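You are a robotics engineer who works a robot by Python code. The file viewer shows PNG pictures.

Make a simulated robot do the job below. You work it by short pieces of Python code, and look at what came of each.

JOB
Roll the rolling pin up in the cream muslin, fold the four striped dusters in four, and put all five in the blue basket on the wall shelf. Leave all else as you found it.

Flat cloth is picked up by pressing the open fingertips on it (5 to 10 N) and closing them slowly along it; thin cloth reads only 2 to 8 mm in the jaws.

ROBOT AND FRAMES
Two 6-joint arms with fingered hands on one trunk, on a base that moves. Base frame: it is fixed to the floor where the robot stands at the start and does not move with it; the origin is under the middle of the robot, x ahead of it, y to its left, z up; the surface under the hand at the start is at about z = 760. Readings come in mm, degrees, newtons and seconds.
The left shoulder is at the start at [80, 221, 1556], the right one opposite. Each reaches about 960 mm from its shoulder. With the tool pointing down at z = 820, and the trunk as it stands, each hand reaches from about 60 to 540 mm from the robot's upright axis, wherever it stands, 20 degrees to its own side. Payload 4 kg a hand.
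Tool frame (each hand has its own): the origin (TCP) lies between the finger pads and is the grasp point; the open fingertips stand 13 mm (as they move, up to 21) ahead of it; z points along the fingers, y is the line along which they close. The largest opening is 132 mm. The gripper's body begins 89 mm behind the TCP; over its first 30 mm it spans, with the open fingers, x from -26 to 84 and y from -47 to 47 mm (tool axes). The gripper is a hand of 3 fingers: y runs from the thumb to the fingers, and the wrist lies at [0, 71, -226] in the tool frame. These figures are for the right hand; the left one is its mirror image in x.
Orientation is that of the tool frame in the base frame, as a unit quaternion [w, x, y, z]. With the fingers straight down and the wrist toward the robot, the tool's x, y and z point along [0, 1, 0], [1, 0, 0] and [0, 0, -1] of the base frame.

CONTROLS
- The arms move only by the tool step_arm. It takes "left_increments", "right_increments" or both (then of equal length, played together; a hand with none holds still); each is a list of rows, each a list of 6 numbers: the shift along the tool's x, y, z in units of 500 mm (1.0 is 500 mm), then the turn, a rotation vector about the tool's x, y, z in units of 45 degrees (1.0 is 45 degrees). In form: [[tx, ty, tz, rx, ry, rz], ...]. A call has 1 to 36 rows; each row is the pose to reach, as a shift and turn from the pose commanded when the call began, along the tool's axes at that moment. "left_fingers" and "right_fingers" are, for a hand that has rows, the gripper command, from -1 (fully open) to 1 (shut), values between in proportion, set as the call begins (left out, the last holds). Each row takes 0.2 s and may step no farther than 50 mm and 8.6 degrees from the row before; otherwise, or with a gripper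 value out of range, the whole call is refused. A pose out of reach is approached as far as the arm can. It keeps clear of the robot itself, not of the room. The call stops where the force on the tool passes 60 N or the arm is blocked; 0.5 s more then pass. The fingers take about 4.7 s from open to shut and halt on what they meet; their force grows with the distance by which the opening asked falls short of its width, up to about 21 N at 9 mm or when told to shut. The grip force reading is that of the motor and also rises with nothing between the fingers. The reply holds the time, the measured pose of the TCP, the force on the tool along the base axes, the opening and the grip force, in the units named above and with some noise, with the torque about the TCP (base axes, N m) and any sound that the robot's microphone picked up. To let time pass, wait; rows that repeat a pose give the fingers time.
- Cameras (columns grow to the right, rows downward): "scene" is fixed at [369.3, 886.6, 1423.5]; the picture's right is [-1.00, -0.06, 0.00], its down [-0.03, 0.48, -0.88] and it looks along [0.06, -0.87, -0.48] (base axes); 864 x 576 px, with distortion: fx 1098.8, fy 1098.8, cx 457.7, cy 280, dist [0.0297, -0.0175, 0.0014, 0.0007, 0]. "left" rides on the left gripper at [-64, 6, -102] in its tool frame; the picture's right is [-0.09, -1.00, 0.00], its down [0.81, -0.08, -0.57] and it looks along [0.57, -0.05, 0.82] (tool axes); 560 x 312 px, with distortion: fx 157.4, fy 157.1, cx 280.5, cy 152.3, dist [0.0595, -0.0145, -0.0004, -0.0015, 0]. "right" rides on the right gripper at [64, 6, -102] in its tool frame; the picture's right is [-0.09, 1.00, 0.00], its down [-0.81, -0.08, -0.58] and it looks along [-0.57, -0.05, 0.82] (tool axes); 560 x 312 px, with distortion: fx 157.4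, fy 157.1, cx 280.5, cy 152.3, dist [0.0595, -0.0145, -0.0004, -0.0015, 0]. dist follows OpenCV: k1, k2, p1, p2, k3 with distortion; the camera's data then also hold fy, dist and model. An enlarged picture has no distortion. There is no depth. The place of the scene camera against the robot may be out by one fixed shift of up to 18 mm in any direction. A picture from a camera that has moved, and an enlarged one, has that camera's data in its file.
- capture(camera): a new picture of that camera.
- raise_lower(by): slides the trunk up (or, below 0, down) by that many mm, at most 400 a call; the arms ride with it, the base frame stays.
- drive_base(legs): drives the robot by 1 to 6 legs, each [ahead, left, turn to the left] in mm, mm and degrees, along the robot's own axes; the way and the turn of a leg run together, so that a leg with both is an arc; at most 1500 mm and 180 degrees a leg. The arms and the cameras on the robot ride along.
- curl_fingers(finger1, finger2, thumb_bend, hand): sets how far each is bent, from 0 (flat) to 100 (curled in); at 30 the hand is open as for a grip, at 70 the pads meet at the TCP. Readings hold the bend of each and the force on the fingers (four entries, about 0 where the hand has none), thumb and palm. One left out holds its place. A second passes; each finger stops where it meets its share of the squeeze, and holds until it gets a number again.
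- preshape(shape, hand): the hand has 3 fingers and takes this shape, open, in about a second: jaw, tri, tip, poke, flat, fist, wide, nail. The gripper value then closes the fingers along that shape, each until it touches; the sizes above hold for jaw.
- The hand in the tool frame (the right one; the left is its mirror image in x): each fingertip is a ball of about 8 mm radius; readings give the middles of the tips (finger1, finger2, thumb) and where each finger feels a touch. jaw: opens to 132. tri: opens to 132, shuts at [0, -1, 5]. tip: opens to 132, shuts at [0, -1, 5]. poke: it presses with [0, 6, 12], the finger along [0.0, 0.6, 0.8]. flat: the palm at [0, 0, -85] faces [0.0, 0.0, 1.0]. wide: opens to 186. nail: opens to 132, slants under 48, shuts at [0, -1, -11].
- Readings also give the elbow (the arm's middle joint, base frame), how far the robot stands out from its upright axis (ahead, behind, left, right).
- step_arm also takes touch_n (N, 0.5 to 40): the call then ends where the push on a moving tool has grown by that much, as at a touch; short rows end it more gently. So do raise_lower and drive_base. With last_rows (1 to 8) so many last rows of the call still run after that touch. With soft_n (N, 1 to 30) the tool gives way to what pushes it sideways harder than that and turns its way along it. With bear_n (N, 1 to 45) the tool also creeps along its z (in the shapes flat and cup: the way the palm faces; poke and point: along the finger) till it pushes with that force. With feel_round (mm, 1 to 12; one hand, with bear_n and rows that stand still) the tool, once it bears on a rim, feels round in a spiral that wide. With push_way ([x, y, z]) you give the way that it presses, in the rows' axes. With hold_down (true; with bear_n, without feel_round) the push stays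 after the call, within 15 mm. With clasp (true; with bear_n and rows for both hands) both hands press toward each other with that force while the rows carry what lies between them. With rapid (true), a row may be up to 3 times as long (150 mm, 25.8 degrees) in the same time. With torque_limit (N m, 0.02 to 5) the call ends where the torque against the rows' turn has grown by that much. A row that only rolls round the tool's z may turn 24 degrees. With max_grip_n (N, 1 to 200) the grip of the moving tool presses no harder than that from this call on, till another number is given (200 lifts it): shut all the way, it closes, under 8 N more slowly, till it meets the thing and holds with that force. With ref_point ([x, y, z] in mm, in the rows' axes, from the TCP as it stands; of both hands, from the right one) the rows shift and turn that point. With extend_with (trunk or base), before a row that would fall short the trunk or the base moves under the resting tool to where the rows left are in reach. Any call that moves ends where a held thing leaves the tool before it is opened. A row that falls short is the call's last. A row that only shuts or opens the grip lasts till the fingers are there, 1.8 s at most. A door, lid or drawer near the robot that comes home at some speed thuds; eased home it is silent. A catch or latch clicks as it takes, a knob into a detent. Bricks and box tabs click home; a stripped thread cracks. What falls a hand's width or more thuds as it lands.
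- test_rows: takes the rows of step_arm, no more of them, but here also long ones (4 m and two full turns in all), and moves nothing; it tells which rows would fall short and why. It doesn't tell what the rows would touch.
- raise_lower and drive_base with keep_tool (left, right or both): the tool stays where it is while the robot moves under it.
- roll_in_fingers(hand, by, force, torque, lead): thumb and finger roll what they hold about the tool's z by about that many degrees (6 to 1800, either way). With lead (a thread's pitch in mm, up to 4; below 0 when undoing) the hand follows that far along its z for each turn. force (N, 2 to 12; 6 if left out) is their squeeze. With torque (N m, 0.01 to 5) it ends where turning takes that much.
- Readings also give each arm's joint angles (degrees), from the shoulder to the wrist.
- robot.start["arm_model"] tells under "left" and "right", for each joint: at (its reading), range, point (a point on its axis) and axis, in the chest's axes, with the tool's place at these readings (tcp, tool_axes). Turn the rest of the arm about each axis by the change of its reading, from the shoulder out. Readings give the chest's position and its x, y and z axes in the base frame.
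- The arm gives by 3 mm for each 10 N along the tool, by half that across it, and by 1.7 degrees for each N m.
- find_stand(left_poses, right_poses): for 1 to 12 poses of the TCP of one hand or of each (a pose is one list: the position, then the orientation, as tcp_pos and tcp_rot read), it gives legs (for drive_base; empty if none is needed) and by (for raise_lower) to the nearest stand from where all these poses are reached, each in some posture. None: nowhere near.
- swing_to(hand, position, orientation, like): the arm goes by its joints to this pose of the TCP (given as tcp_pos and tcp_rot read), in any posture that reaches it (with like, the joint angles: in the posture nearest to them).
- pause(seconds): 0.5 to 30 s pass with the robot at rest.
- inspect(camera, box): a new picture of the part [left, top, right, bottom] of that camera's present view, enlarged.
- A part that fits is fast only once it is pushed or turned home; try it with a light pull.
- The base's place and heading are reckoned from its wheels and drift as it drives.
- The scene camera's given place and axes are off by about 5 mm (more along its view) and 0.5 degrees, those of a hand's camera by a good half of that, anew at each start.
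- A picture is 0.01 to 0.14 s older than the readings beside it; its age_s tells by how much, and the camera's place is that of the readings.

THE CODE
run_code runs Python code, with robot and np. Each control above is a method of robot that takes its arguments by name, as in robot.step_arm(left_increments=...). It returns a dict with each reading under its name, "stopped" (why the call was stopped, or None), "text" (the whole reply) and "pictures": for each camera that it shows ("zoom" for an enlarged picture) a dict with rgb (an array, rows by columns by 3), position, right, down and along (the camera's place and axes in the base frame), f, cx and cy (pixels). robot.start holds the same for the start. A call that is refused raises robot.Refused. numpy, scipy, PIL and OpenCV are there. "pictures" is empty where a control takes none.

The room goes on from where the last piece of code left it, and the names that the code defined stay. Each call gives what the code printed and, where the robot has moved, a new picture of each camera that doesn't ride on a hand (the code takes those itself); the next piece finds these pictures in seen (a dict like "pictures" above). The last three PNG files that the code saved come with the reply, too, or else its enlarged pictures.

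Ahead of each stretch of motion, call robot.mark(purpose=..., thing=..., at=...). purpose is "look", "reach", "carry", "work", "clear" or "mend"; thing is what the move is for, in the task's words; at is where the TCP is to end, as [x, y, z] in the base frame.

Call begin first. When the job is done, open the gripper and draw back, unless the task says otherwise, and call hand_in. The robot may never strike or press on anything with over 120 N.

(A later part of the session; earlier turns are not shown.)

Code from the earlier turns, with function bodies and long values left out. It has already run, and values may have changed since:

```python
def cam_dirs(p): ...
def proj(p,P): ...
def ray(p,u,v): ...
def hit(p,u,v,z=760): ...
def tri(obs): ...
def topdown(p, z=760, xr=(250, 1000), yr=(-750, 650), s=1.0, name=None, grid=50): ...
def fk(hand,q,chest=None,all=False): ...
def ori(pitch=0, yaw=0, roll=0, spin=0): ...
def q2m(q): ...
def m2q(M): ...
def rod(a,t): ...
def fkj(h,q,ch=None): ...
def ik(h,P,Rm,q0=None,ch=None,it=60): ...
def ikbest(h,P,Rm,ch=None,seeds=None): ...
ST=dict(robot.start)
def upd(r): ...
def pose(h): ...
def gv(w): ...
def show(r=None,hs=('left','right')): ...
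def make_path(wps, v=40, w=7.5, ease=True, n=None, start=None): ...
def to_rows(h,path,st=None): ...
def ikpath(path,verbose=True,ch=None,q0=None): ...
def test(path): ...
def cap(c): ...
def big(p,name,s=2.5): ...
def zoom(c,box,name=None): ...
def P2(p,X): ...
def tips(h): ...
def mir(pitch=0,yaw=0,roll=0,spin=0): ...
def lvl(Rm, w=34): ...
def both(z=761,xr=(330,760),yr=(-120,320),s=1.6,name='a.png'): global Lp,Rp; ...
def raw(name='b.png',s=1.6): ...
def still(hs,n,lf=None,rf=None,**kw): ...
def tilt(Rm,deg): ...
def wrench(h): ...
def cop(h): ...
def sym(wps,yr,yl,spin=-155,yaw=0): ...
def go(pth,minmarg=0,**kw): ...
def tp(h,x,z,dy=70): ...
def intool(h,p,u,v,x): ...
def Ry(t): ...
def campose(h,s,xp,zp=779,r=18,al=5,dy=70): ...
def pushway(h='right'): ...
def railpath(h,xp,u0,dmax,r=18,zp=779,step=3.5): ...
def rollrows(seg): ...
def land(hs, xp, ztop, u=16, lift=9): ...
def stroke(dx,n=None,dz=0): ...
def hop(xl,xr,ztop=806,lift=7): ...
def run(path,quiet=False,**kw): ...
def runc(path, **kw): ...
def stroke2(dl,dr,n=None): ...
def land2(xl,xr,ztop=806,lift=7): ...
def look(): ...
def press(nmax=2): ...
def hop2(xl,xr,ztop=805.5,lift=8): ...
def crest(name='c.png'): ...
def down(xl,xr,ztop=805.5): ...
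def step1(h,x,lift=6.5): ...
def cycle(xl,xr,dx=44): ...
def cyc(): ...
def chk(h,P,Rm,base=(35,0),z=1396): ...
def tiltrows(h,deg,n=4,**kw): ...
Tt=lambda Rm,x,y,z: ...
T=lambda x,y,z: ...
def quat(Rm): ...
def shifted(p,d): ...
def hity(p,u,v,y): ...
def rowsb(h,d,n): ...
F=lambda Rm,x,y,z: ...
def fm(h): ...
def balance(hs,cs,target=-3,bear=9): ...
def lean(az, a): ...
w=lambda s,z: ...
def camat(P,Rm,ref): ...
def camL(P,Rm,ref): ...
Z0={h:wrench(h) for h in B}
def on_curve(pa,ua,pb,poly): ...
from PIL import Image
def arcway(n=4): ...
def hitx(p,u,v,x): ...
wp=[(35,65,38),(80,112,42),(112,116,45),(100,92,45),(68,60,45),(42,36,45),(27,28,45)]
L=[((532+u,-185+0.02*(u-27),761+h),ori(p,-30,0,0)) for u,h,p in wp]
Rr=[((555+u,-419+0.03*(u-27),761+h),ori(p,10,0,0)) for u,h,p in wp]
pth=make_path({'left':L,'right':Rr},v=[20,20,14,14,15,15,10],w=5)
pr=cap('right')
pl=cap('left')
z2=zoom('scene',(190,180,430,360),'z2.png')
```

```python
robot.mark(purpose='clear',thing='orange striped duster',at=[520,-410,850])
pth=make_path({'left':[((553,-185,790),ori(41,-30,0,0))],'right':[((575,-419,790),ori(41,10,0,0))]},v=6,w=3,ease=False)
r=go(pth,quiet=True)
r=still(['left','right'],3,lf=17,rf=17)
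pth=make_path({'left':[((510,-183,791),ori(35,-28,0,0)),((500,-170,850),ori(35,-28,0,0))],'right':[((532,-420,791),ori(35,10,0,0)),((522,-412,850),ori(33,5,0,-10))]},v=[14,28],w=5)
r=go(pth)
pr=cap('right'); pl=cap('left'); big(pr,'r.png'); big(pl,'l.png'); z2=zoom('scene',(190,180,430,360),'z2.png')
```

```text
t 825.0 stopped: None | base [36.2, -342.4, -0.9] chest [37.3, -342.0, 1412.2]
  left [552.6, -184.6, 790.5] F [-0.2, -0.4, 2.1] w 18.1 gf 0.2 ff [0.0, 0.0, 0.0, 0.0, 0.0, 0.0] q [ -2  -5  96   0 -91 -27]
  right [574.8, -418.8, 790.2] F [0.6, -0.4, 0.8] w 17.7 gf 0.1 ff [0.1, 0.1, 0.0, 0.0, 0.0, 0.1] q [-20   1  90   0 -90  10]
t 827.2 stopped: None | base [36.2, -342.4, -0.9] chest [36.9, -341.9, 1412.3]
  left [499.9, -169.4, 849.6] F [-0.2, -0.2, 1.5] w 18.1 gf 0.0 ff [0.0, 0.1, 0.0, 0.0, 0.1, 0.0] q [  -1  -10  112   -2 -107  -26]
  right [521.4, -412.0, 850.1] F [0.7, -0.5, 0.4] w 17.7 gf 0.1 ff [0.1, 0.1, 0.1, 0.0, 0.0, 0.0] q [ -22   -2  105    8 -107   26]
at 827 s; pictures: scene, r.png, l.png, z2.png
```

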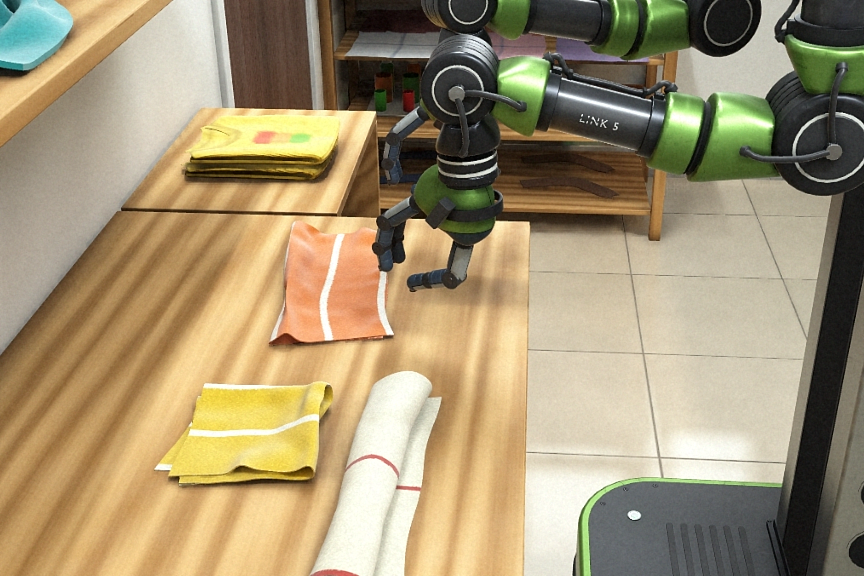

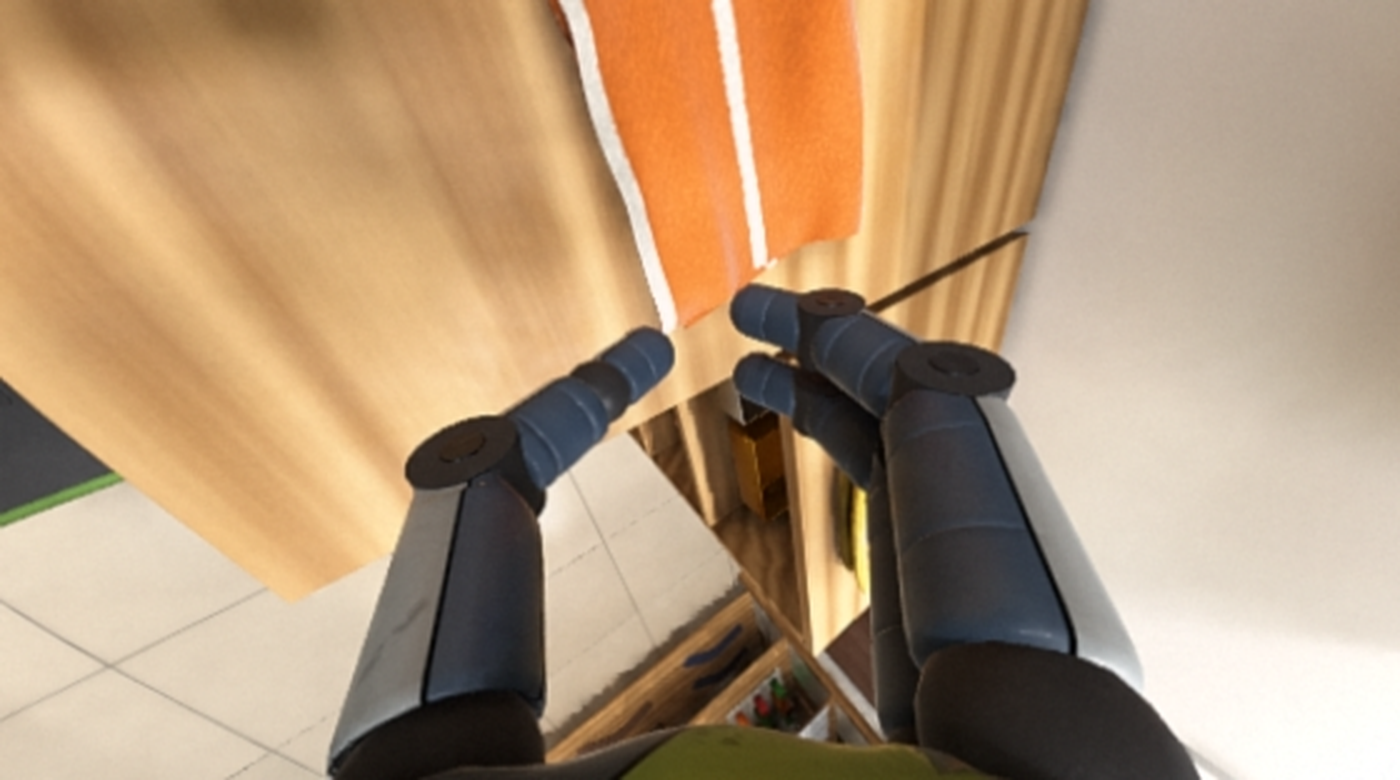

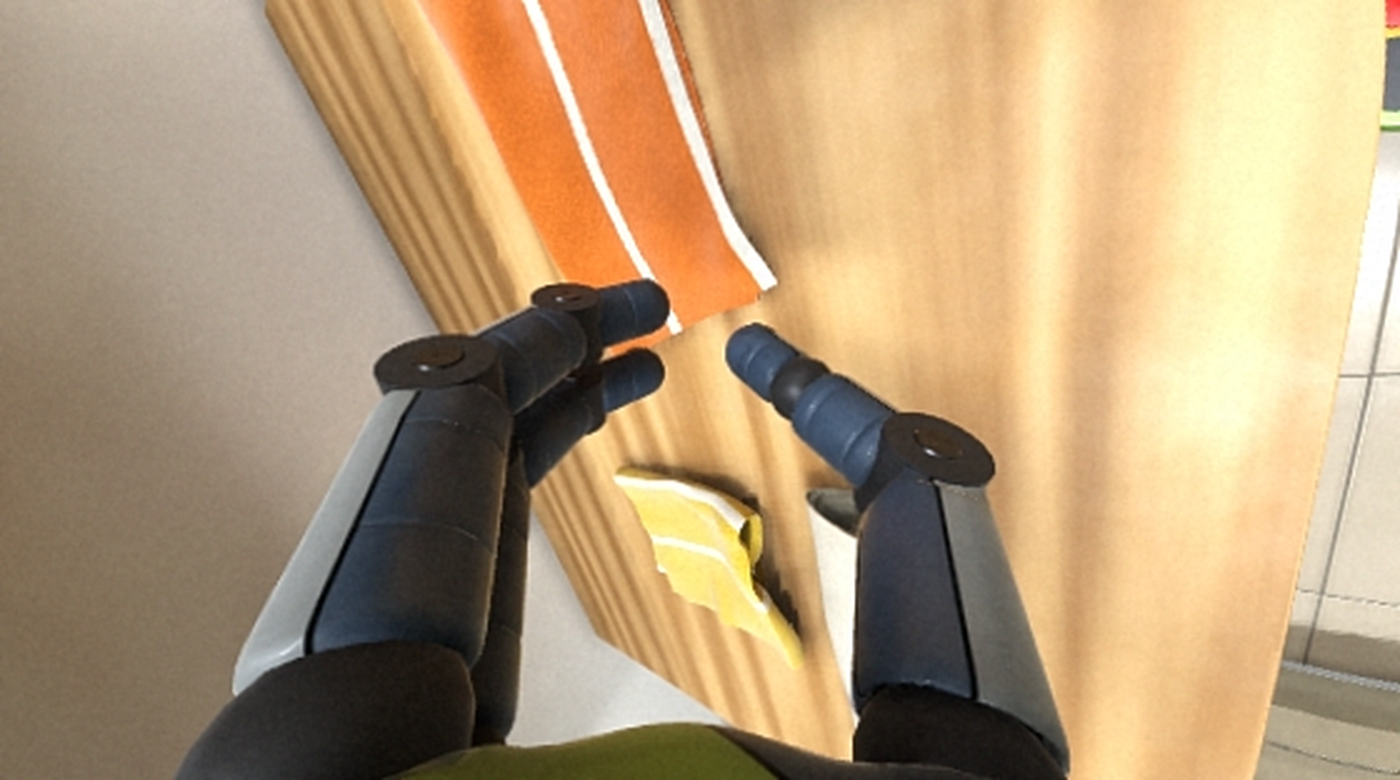

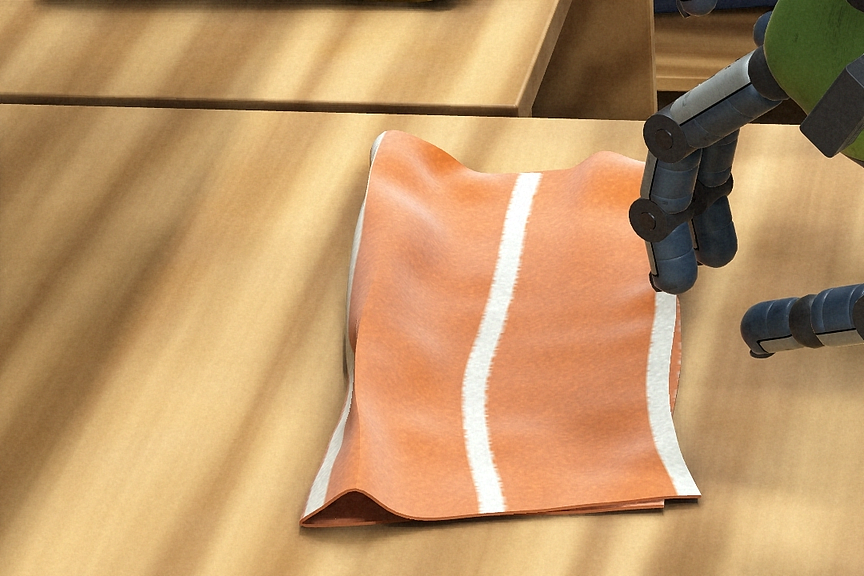

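```python
a=topdown(pr,765,(480,740),(-490,-120),2.0); b=topdown(pl,765,(480,740),(-490,-120),2.0)
Image.fromarray(np.vstack([a,b])).save('td.png')
print(np.round(hit(pr,668/2.5,332/2.5,765)),np.round(hit(pr,770/2.5,265/2.5,764)),np.round(hit(pr,857/2.5,234/2.5,778)))
print(np.round(hit(pl,776/2.5,285/2.5,765)),np.round(hit(pl,757/2.5,299/2.5,763)),np.round(hit(pl,676/2.5,331/2.5,765)))
print(Z0 if 'Z0' in globals() else None)
```

```text
[ 548. -439.  765.] [ 621. -427.  764.] [ 678. -425.  778.]
[ 515. -174.  765.] [ 528. -169.  763.] [ 587. -160.  765.]
{'left': (array([-0.1, -0.9,  2. ]), array([0.14, 0.26, 0.19])), 'right': (array([-0.1,  0.1,  0.3]), array([-0.03, -0.01,  0.  ]))}
at 827 s; pictures: td.png
```

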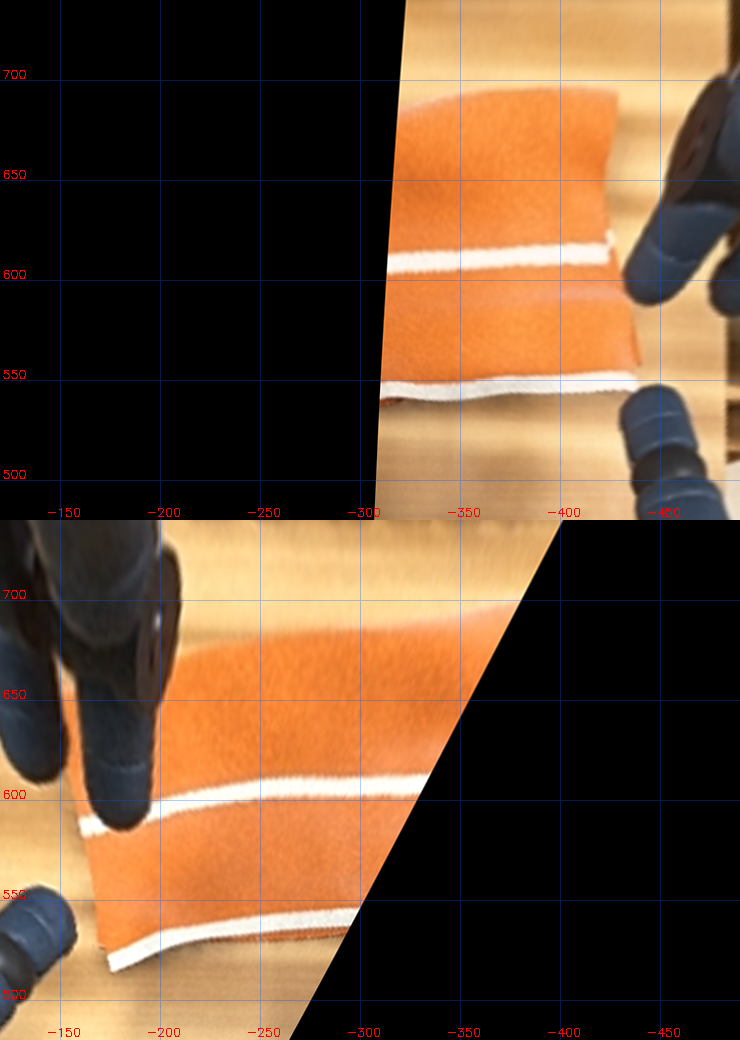

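```python
robot.mark(purpose='reach',thing='orange striped duster',at=[604,-297,778])
Rg=tilt(lean(-83,0),-0.5)
pth=make_path({'right':[((575,-335,858),lean(-60,8)),((604,-297,822),Rg),((604,-297,786),Rg)],
               'left':[((505,-105,900),ori(40,-22,0,35)),((515,-75,940),ori(44,-18,0,55)),((520,-70,960),ori(46,-16,0,65))]},v=[32,25,14],w=7)
ikpath(pth)
r=go(pth,rf=46.5,lf=6)
r=still(['right'],3); Z0['right']=wrench('right')
pr=cap('right'); big(pr,'r.png')
```

```text
right rows 18 min margin 2 at 4 max err 0.1 max dq 7 q_end [-22  28  54  40 -74  96] wrist end [ 612. -365. 1012.] wrist xmax [ 625. -421. 1072.]
left rows 18 min margin -3 at 12 max err 0.1 max dq 6 q_end [  29   -6  120   48 -115   27] wrist end [ 402.   31. 1138.] wrist xmax [ 437. -131. 1075.]
right rows 18 min margin 2 at 4 max err 0.1 max dq 7 q_end [-22  28  54  40 -74  96] wrist end [ 612. -365. 1012.] wrist xmax [ 625. -421. 1072.]
left rows 18 min margin -3 at 12 max err 0.1 max dq 6 q_end [  29   -6  120   48 -115   27] wrist end [ 402.   31. 1138.] wrist xmax [ 437. -131. 1075.]
left hand would fall short: row 11, 12, 13, 14, 15, 16 (row 11: joint 5 at its end (1 is at the shoulder); short by 12.0 mm and 4.0 degrees; another posture of the arm reaches the last pose; with extend_with the robot looks for a place from which the rows are in reach)
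left fingertips at the last pose, as now bent (base frame): [[538.0, -66.0, 970.0], [527.0, -51.0, 954.0], [514.0, -85.0, 952.0]]
right fingertips at the last pose, as now bent (base frame): [[619.0, -313.0, 781.0], [595.0, -315.0, 781.0], [602.0, -280.0, 782.0]]
Traceback (most recent call last):
  File "code287", line 6, in <module>
    r=go(pth,rf=46.5,lf=6)
  File "code30", line 6, in go
    ikpath(pth); print(t); raise RuntimeError('not in reach')
                           ^^^^^^^^^^^^^^^^^^^^^^^^^^^^^^^^^^
RuntimeError: not in reach
at 827 s; pictures: scene
```

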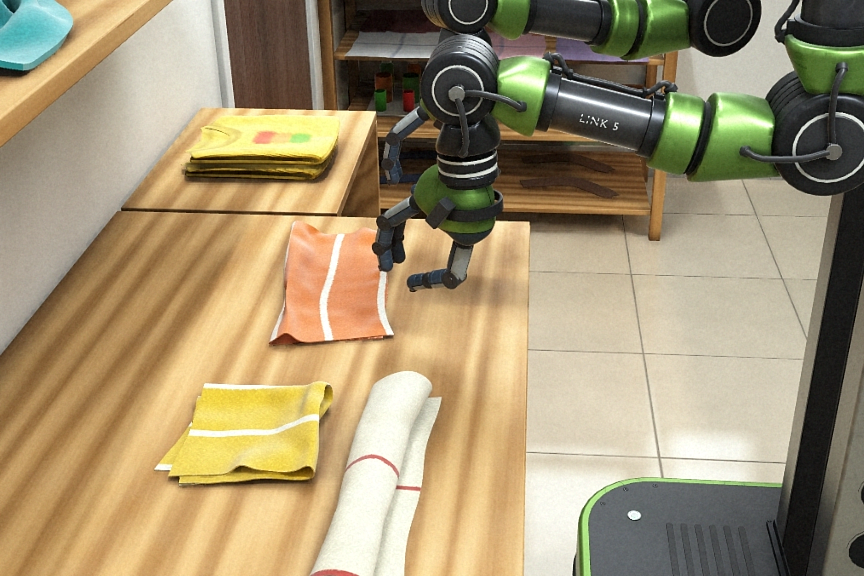

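```python
pth=make_path({'right':[((575,-345,858),lean(-55,6)),((604,-297,822),Rg),((604,-297,786),Rg)],
               'left':[((515,-130,900),ori(50,-18,0,40)),((530,-110,940),ori(54,-12,0,72)),((535,-105,960),ori(54,-12,0,85))]},v=[32,25,14],w=7)
ikpath(pth)
r=go(pth,rf=46.5,lf=6)
r=still(['right'],3); Z0['right']=wrench('right')
pr=cap('right'); big(pr,'r.png')
```

```text
right rows 19 min margin 1 at 4 max err 0.1 max dq 6 q_end [-22  28  54  40 -74  96] wrist end [ 612. -365. 1012.] wrist xmax [ 627. -422. 1076.]
left rows 19 min margin 8 at 0 max err 0.1 max dq 5 q_end [ 26 -14 120  60 -94  38] wrist end [3.750e+02 1.000e+00 1.098e+03] wrist xmax [ 436. -130. 1075.]
t 831.5 stopped: None | base [36.2, -342.4, -0.9] chest [37.7, -341.4, 1412.3]
  right [604.6, -297.0, 786.2] F [0.2, 0.1, 0.8] w 46.4 gf 0.0 ff [0.0, 0.1, 0.0, 0.1, 0.0, 0.0] q [-22  27  55  40 -75  97]
  left [535.2, -105.4, 960.0] F [-0.3, -0.8, 1.1] w 6.1 gf 0.0 ff [0.0, 0.0, 0.0, 0.0, 0.0, 0.1] q [ 27 -14 120  60 -94  38]
t 832.1 stopped: None | base [36.2, -342.4, -0.9] chest [37.7, -341.4, 1412.3]
  right [604.3, -297.1, 785.9] F [-0.2, 0.1, 0.3] w 46.4 gf 0.0 ff [0.0, 0.0, 0.1, 0.1, 0.0, 0.1] q [-22  27  55  40 -75  97]
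at 832 s; pictures: scene, r.png
```

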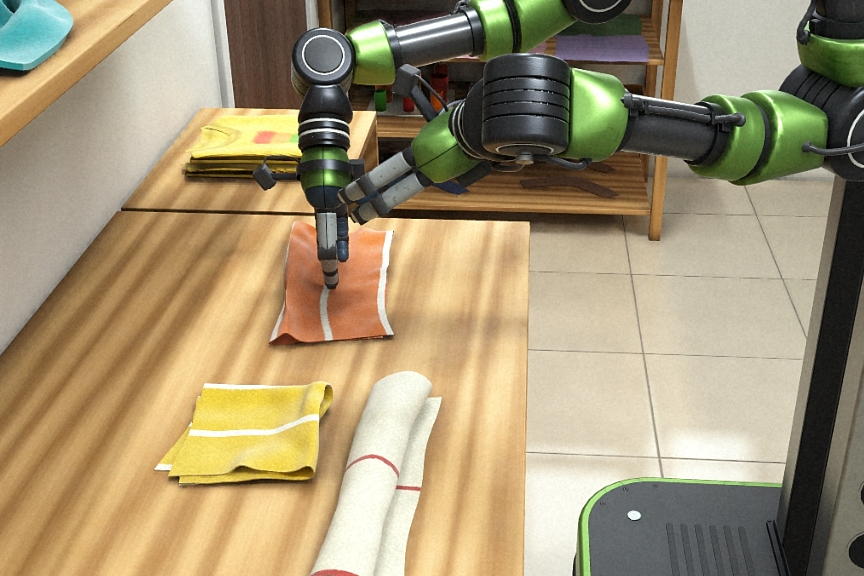

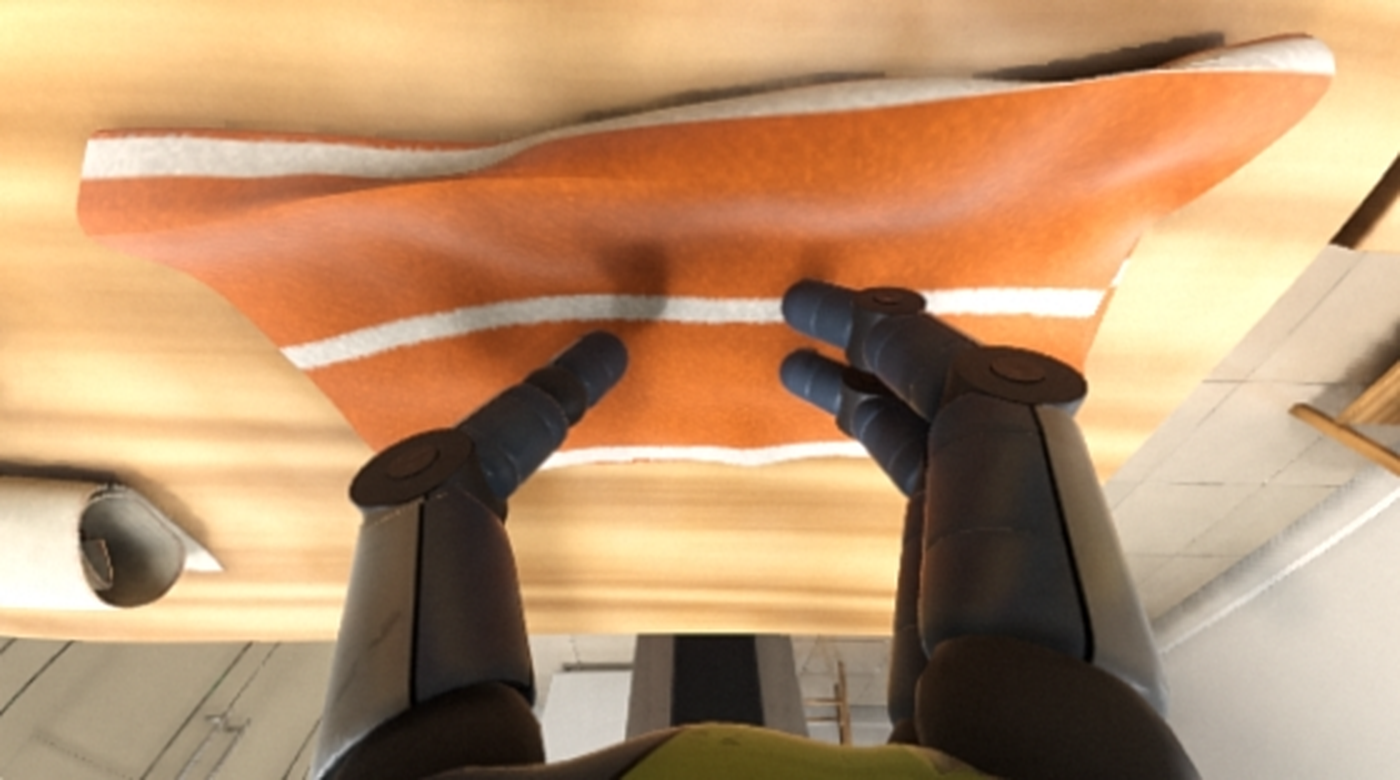

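```python
P,Rm=pose('right')
for n,uv,z in [('stripe L',(292,357),765),('stripe R',(1097,303),765),('crease L',(88,142),765),('crease R',(1333,65),775),('crease mid',(700,103),768),('edge mid',(700,463),764)]:
    X=hit(pr,uv[0]/2.5,uv[1]/2.5,z); print(n,np.round(X),np.round(Rm.T@(X-P)))
```

```text
stripe L [ 588. -155.  765.] [   1. -144.   20.]
stripe R [ 615. -427.  765.] [ -5. 130.  22.]
crease L [ 652. -140.  765.] [  67. -150.   19.]
crease R [ 677. -435.  775.] [ 55. 145.  12.]
crease mid [ 667. -295.  768.] [62.  5. 18.]
edge mid [ 534. -298.  764.] [-70.  -8.  22.]
at 832 s; pictures: none, as the robot has not moved
```

```python
robot.mark(purpose='work',thing='orange striped duster',at=[601,-294,776])
r=upd(robot.step_arm(right_increments=[[-2/500,-2/500,4/500,0,0,0],[-3/500,-3/500,8/500,0,0,0]]))
r=still(['right'],5,bear_n=9)
cs={'right':cop('right')}; print(cs)
cs=balance(['right'],cs)
```

```text
t 834.6 stopped: None | base [36.2, -342.5, -0.9] chest [36.0, -341.7, 1412.4]
  right [601.5, -294.1, 775.9] F [-2.3, -1.4, 10.9] w 45.6 gf 0.1 ff [0.0, 0.1, 0.1, 0.0, 0.0, 0.1] q [-23  28  53  40 -73  96]
{'right': {'f': array([ -2.3,   1.3, -10.6]), 'm': array([-0.009, -0.091, -0.051]), 'y': np.float64(-0.8), 'x': np.float64(-5.8)}}
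at 835 s; pictures: scene
```

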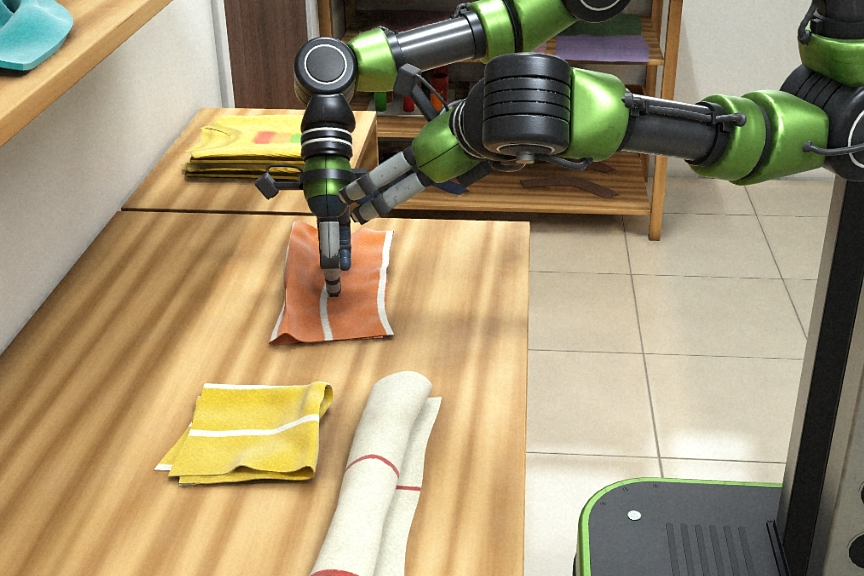

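```python
r=still(['right'],8,right_fingers=1,bear_n=9,max_grip_n=10)
pr=cap('right'); big(pr,'r.png'); z2=zoom('scene',(230,190,430,350),'z2.png')
```

```text
t 838.8 stopped: None | base [36.2, -342.4, -0.9] chest [36.6, -341.4, 1412.3]
  right [602.6, -293.6, 775.9] F [-0.6, 0.2, 9.0] w 0.0 gf 10.1 ff [0.1, 0.0, 0.0, 0.1, 0.0, 0.0] q [-23  28  53  40 -73  95]
at 839 s; pictures: scene, r.png, z2.png
```

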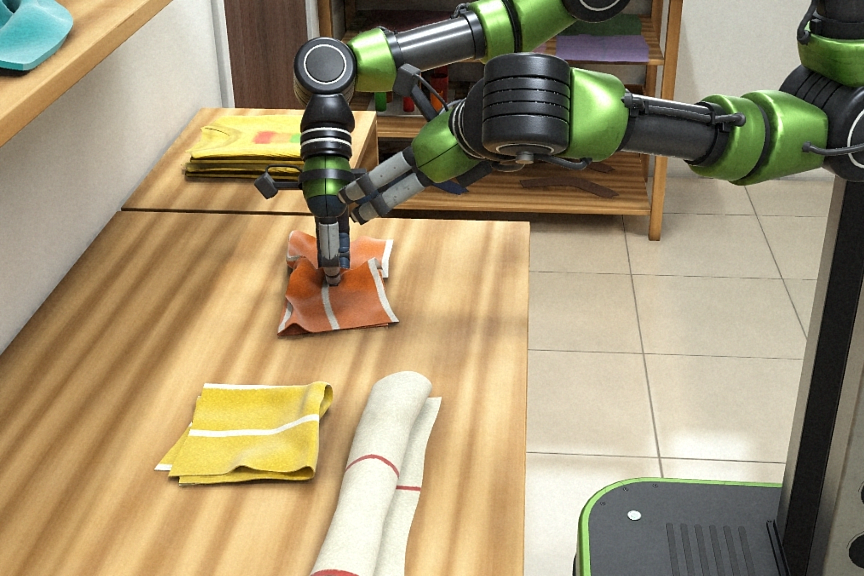

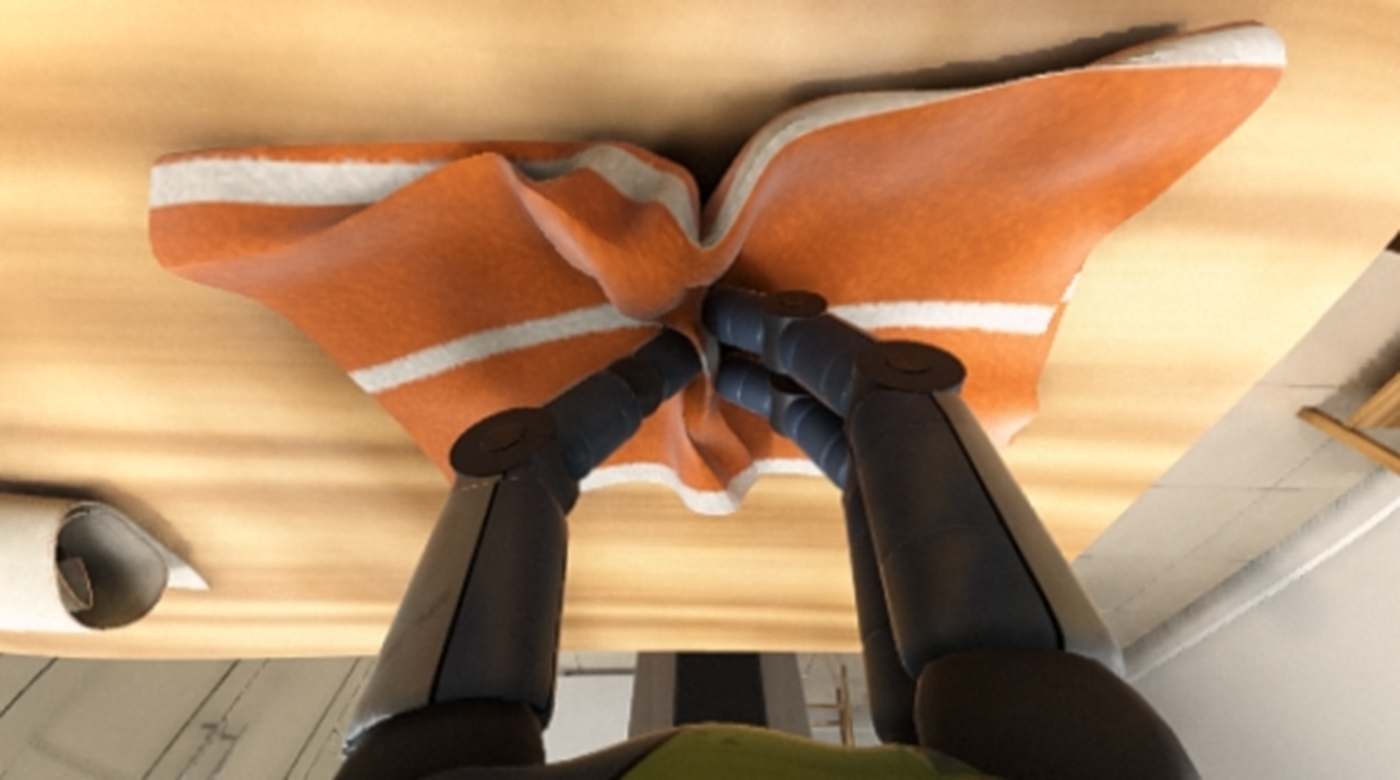

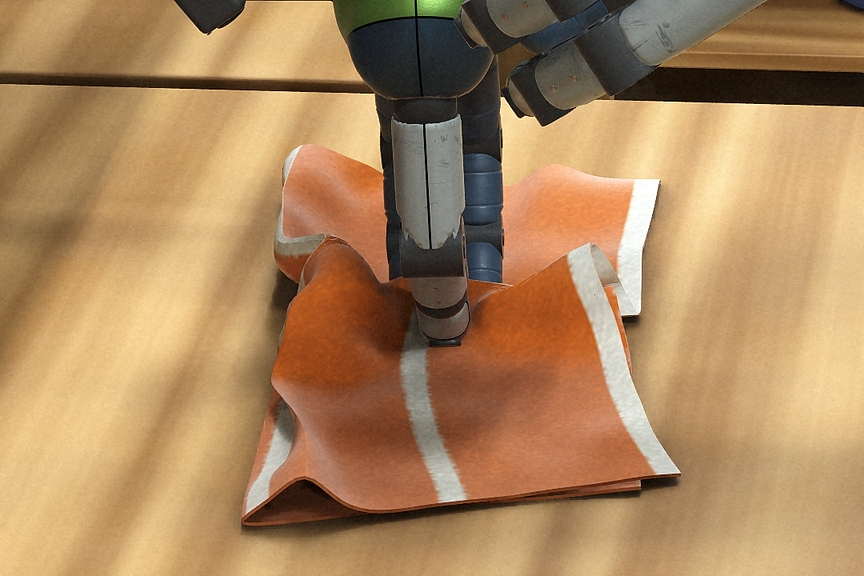

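```python
robot.mark(purpose='carry',thing='orange striped duster',at=[600,-296,925])
pth=make_path({'right':[((602,-294,840),Rg),((600,-296,925),lean(-86,22))]},v=[14,20],w=5)
ikpath(pth)
r=go(pth)
pr=cap('right'); pl=cap('left'); big(pr,'r.png'); big(pl,'l.png'); z2=zoom('scene',(230,130,430,330),'z2.png')
```

```text
right rows 12 min margin 28 at 11 max err 0.0 max dq 4 q_end [-14  21  80  61 -87 104] wrist end [ 610. -446. 1108.] wrist xmax [ 611. -362. 1006.]
t 841.7 stopped: None | base [36.2, -342.4, -0.9] chest [37.7, -341.6, 1412.3]
  right [598.4, -296.7, 921.1] F [0.0, 0.8, 0.5] w 0.0 gf 10.3 ff [0.0, 0.0, 0.0, 0.1, 0.0, 0.0] q [-14  20  81  61 -87 104]
at 843 s; pictures: scene, r.png, l.png, z2.png
```

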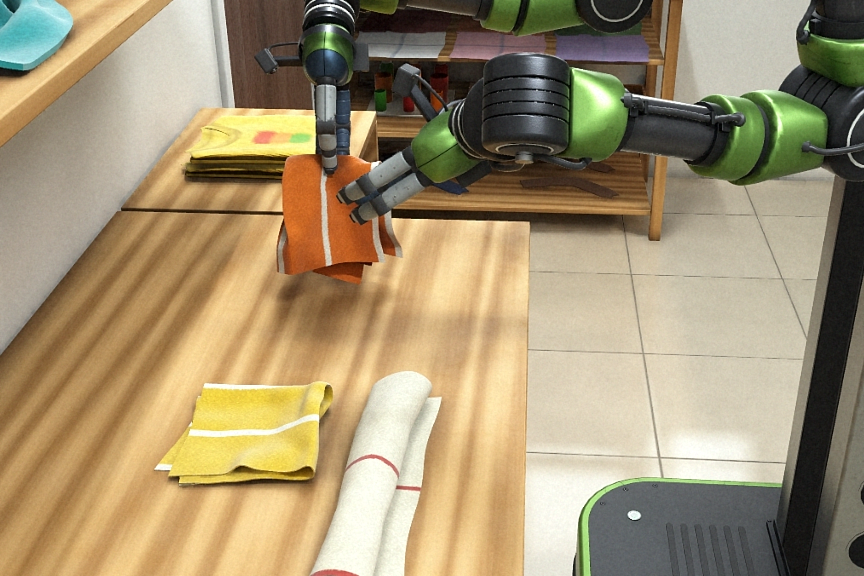

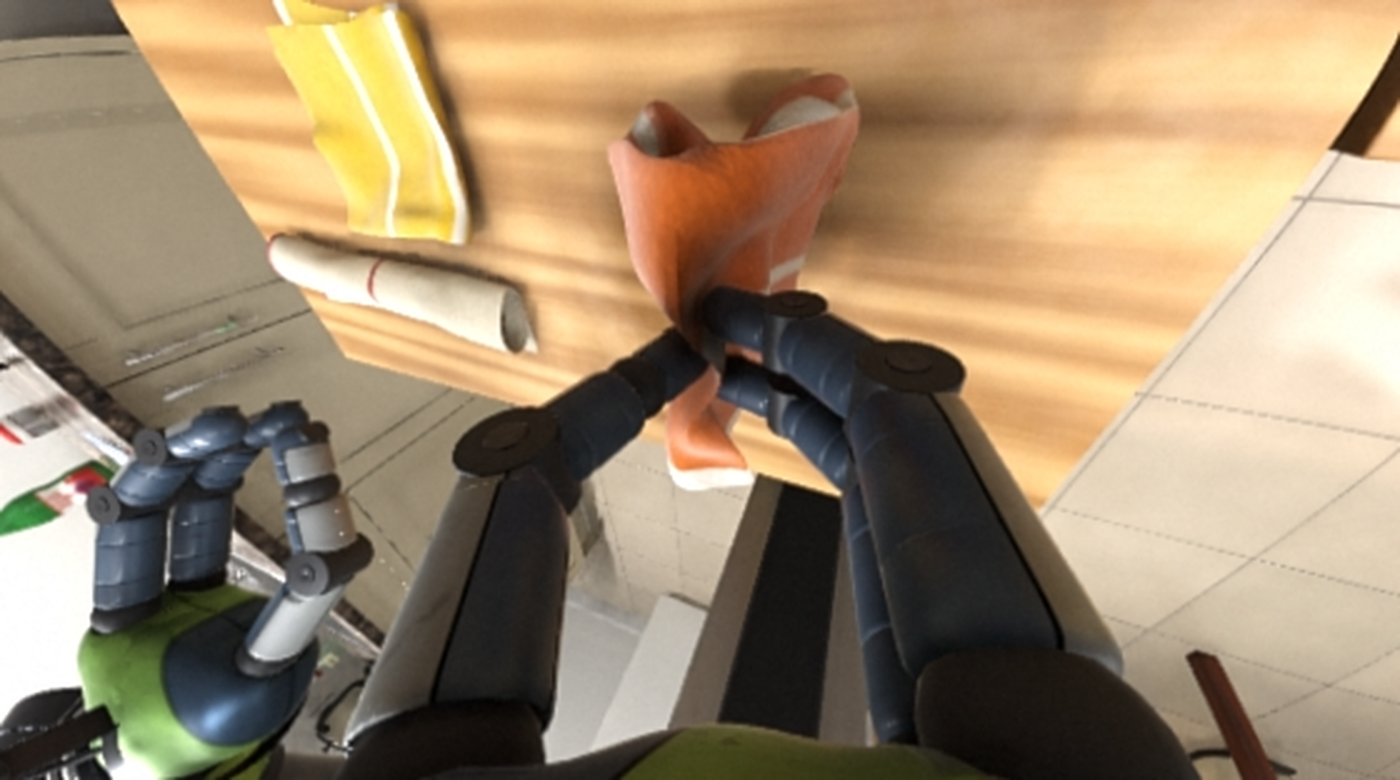

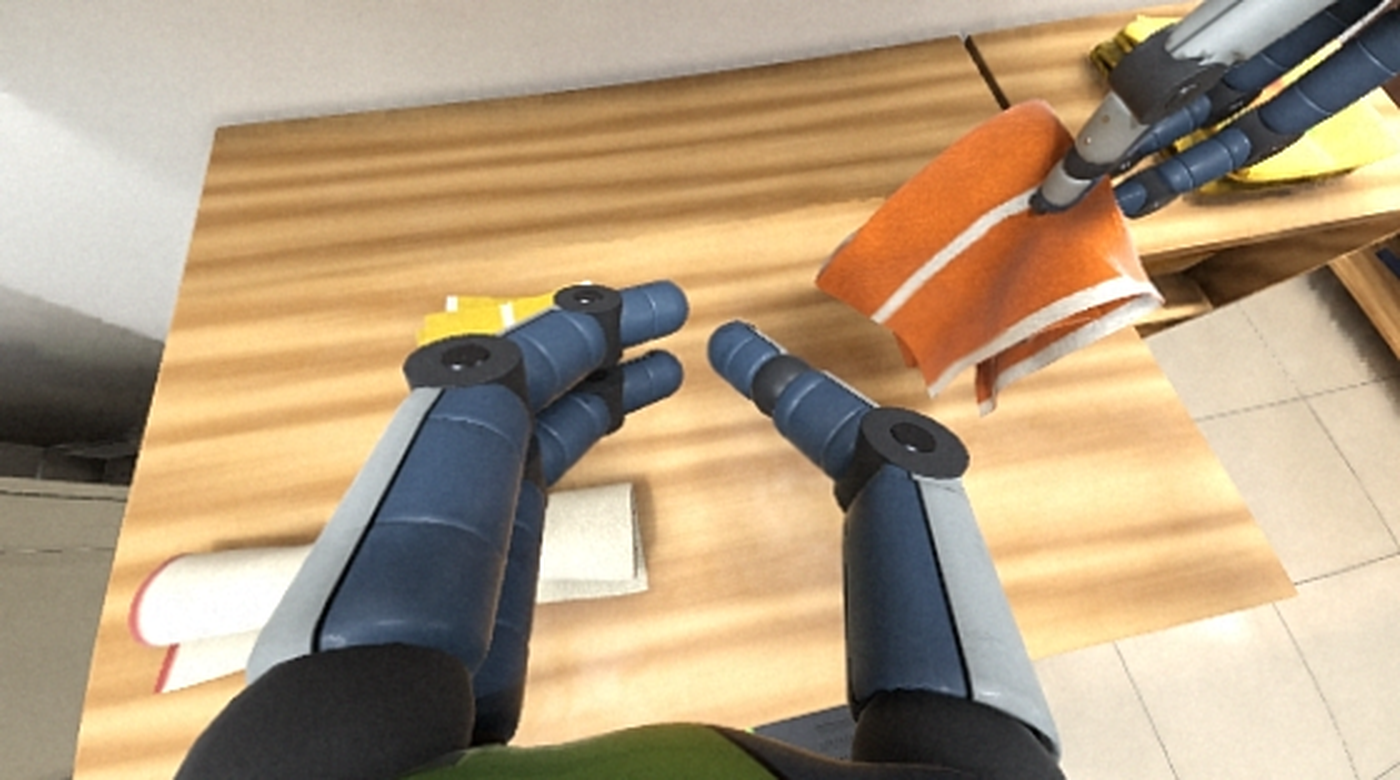

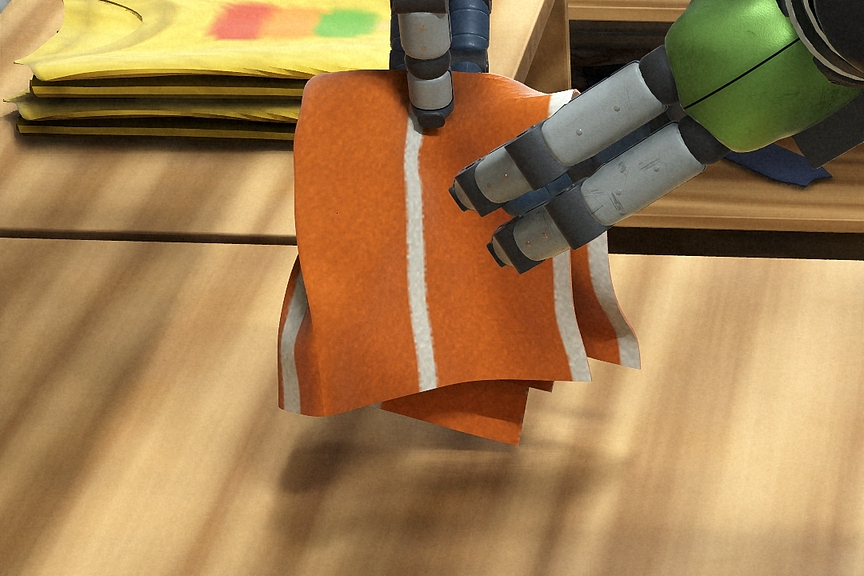

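```python
z3=zoom('left',(315,30,480,180),'z3.png'); z1=zoom('right',(225,15,360,205),'z1.png'); z2=zoom('scene',(260,140,420,300),'z2.png')
print(ST['right_gripper_width'],ST['right_fingertips'])
print({k:v for k,v in ST.items() if k.startswith('right_') and k not in ('right_joint angles',)})
```

```text
0.0 [[12.0, 8.2, 5.8], [-12.0, 8.8, 5.2], [-0.6, -6.3, 4.1]]
{'right_tcp_pos': [598.4, -296.7, 921.1], 'right_tcp_rot': [-0.191, 0.981, 0.035, -0.007], 'right_ft_force': [0.0, 0.8, 0.5], 'right_moment': [-0.22, -0.01, 0.01], 'right_gripper_width': 0.0, 'right_finger_force': 10.3, 'right_shape': 'jaw', 'right_bend': [70.0, 70.0, 70.0], 'right_finger forces': [0.0, 0.0, 0.0, 0.1, 0.0, 0.0], 'right_fingertips': [[12.0, 8.2, 5.8], [-12.0, 8.8, 5.2], [-0.6, -6.3, 4.1]], 'right_elbow': [273.0, -526.0, 1074.0], 'right_touch': [[12.1, 29.2, 13.9], [-11.2, 31.4, 13.9], None], 'right_mean force': [-0.54, 0.18, 8.75]}
at 844 s; pictures: z3.png, z1.png, z2.png
```

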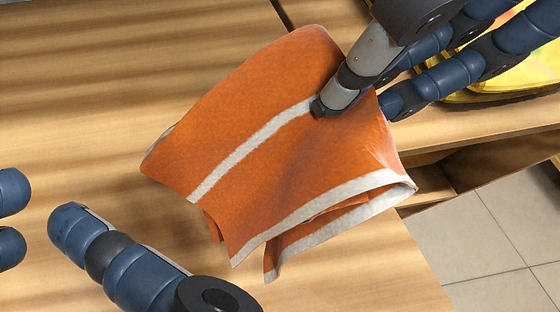

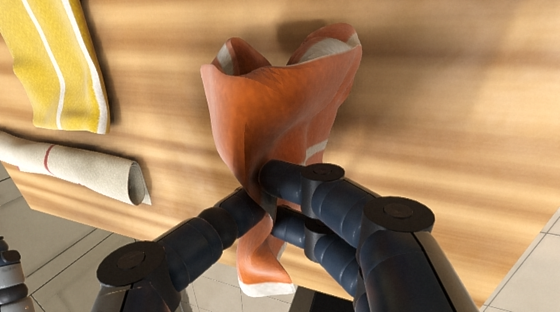

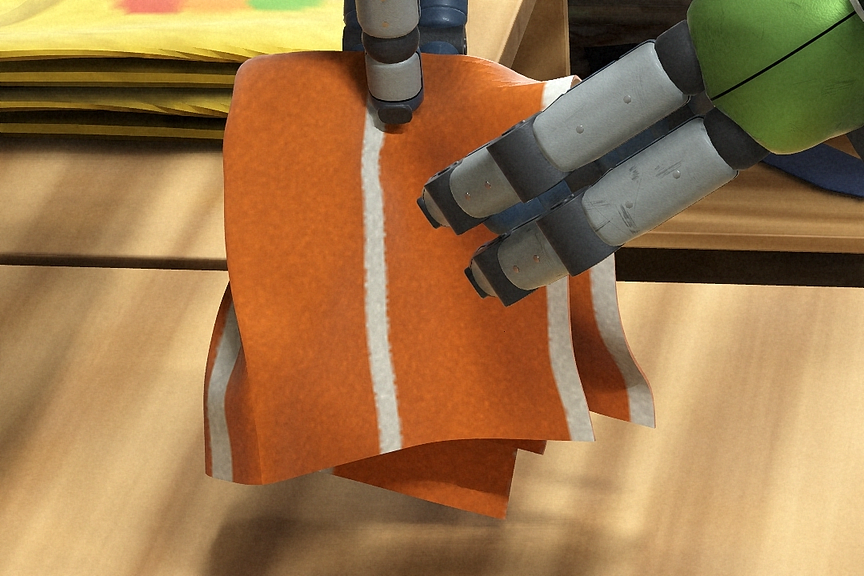

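```python
robot.mark(purpose='carry',thing='orange striped duster',at=[785,-305,1385])
pth=make_path({'right':[((570,-320,965),lean(-100,40))],'left':[((560,-118,1000),ori(54,-12,0,88))]},v=16,w=4)
ikpath(pth); r=go(pth,quiet=True)
r=upd(robot.raise_lower(by=110)); show(r)
pth=make_path({'right':[((560,-345,1170),lean(-112,48))],'left':[((570,-130,1200),ori(56,-12,0,88))]},v=20,w=4)
ikpath(pth); r=go(pth)
pl=cap('left'); big(pl,'l.png'); pr=cap('right'); big(pr,'r.png')
```

```text
right rows 8 min margin 28 at 0 max err 0.1 max dq 3 q_end [ -7   8  96  76 -77 107] wrist end [ 535. -516. 1092.] wrist xmax [ 605. -451. 1103.]
left rows 8 min margin 21 at 0 max err 0.1 max dq 2 q_end [ 22 -10 123  61 -92  48] wrist end [ 398.  -11. 1135.] wrist xmax [ 398.  -11. 1135.]
t 847.4 stopped: None | base [36.2, -342.4, -0.9] chest [37.2, -341.9, 1522.4]
  left [560.5, -117.8, 1109.2] F [0.0, -0.8, 2.1] w 6.1 gf 0.2 ff [0.1, 0.0, 0.1, 0.1, 0.0, 0.0] q [ 22 -10 124  60 -93  49]
  right [570.4, -320.0, 1074.5] F [0.0, 0.4, 1.0] w 0.0 gf 9.9 ff [0.0, 0.0, 0.1, 0.0, 0.1, 0.0] q [ -7   7  97  76 -77 108]
right rows 7 min margin 32 at 6 max err 0.1 max dq 4 q_end [ -4   1 115  76 -69 120] wrist end [ 479. -544. 1268.] wrist xmax [ 532. -519. 1206.]
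left rows 7 min margin 15 at 6 max err 0.1 max dq 3 q_end [ 20  -4 132  61 -97  62] wrist end [ 403.  -22. 1328.] wrist xmax [ 403.  -22. 1328.]
t 849.4 stopped: None | base [36.2, -342.4, -0.9] chest [37.2, -341.9, 1522.3]
  right [559.2, -344.9, 1170.9] F [0.4, 0.2, 1.4] w 0.0 gf 10.3 ff [0.0, 0.0, 0.0, 0.0, 0.1, 0.0] q [ -4   1 116  76 -69 120]
  left [569.4, -129.8, 1200.4] F [-0.4, -0.8, 1.7] w 6.1 gf 0.1 ff [0.0, 0.0, 0.0, 0.1, 0.0, 0.0] q [ 20  -5 133  62 -97  62]
at 849 s; pictures: scene, l.png, r.png
```

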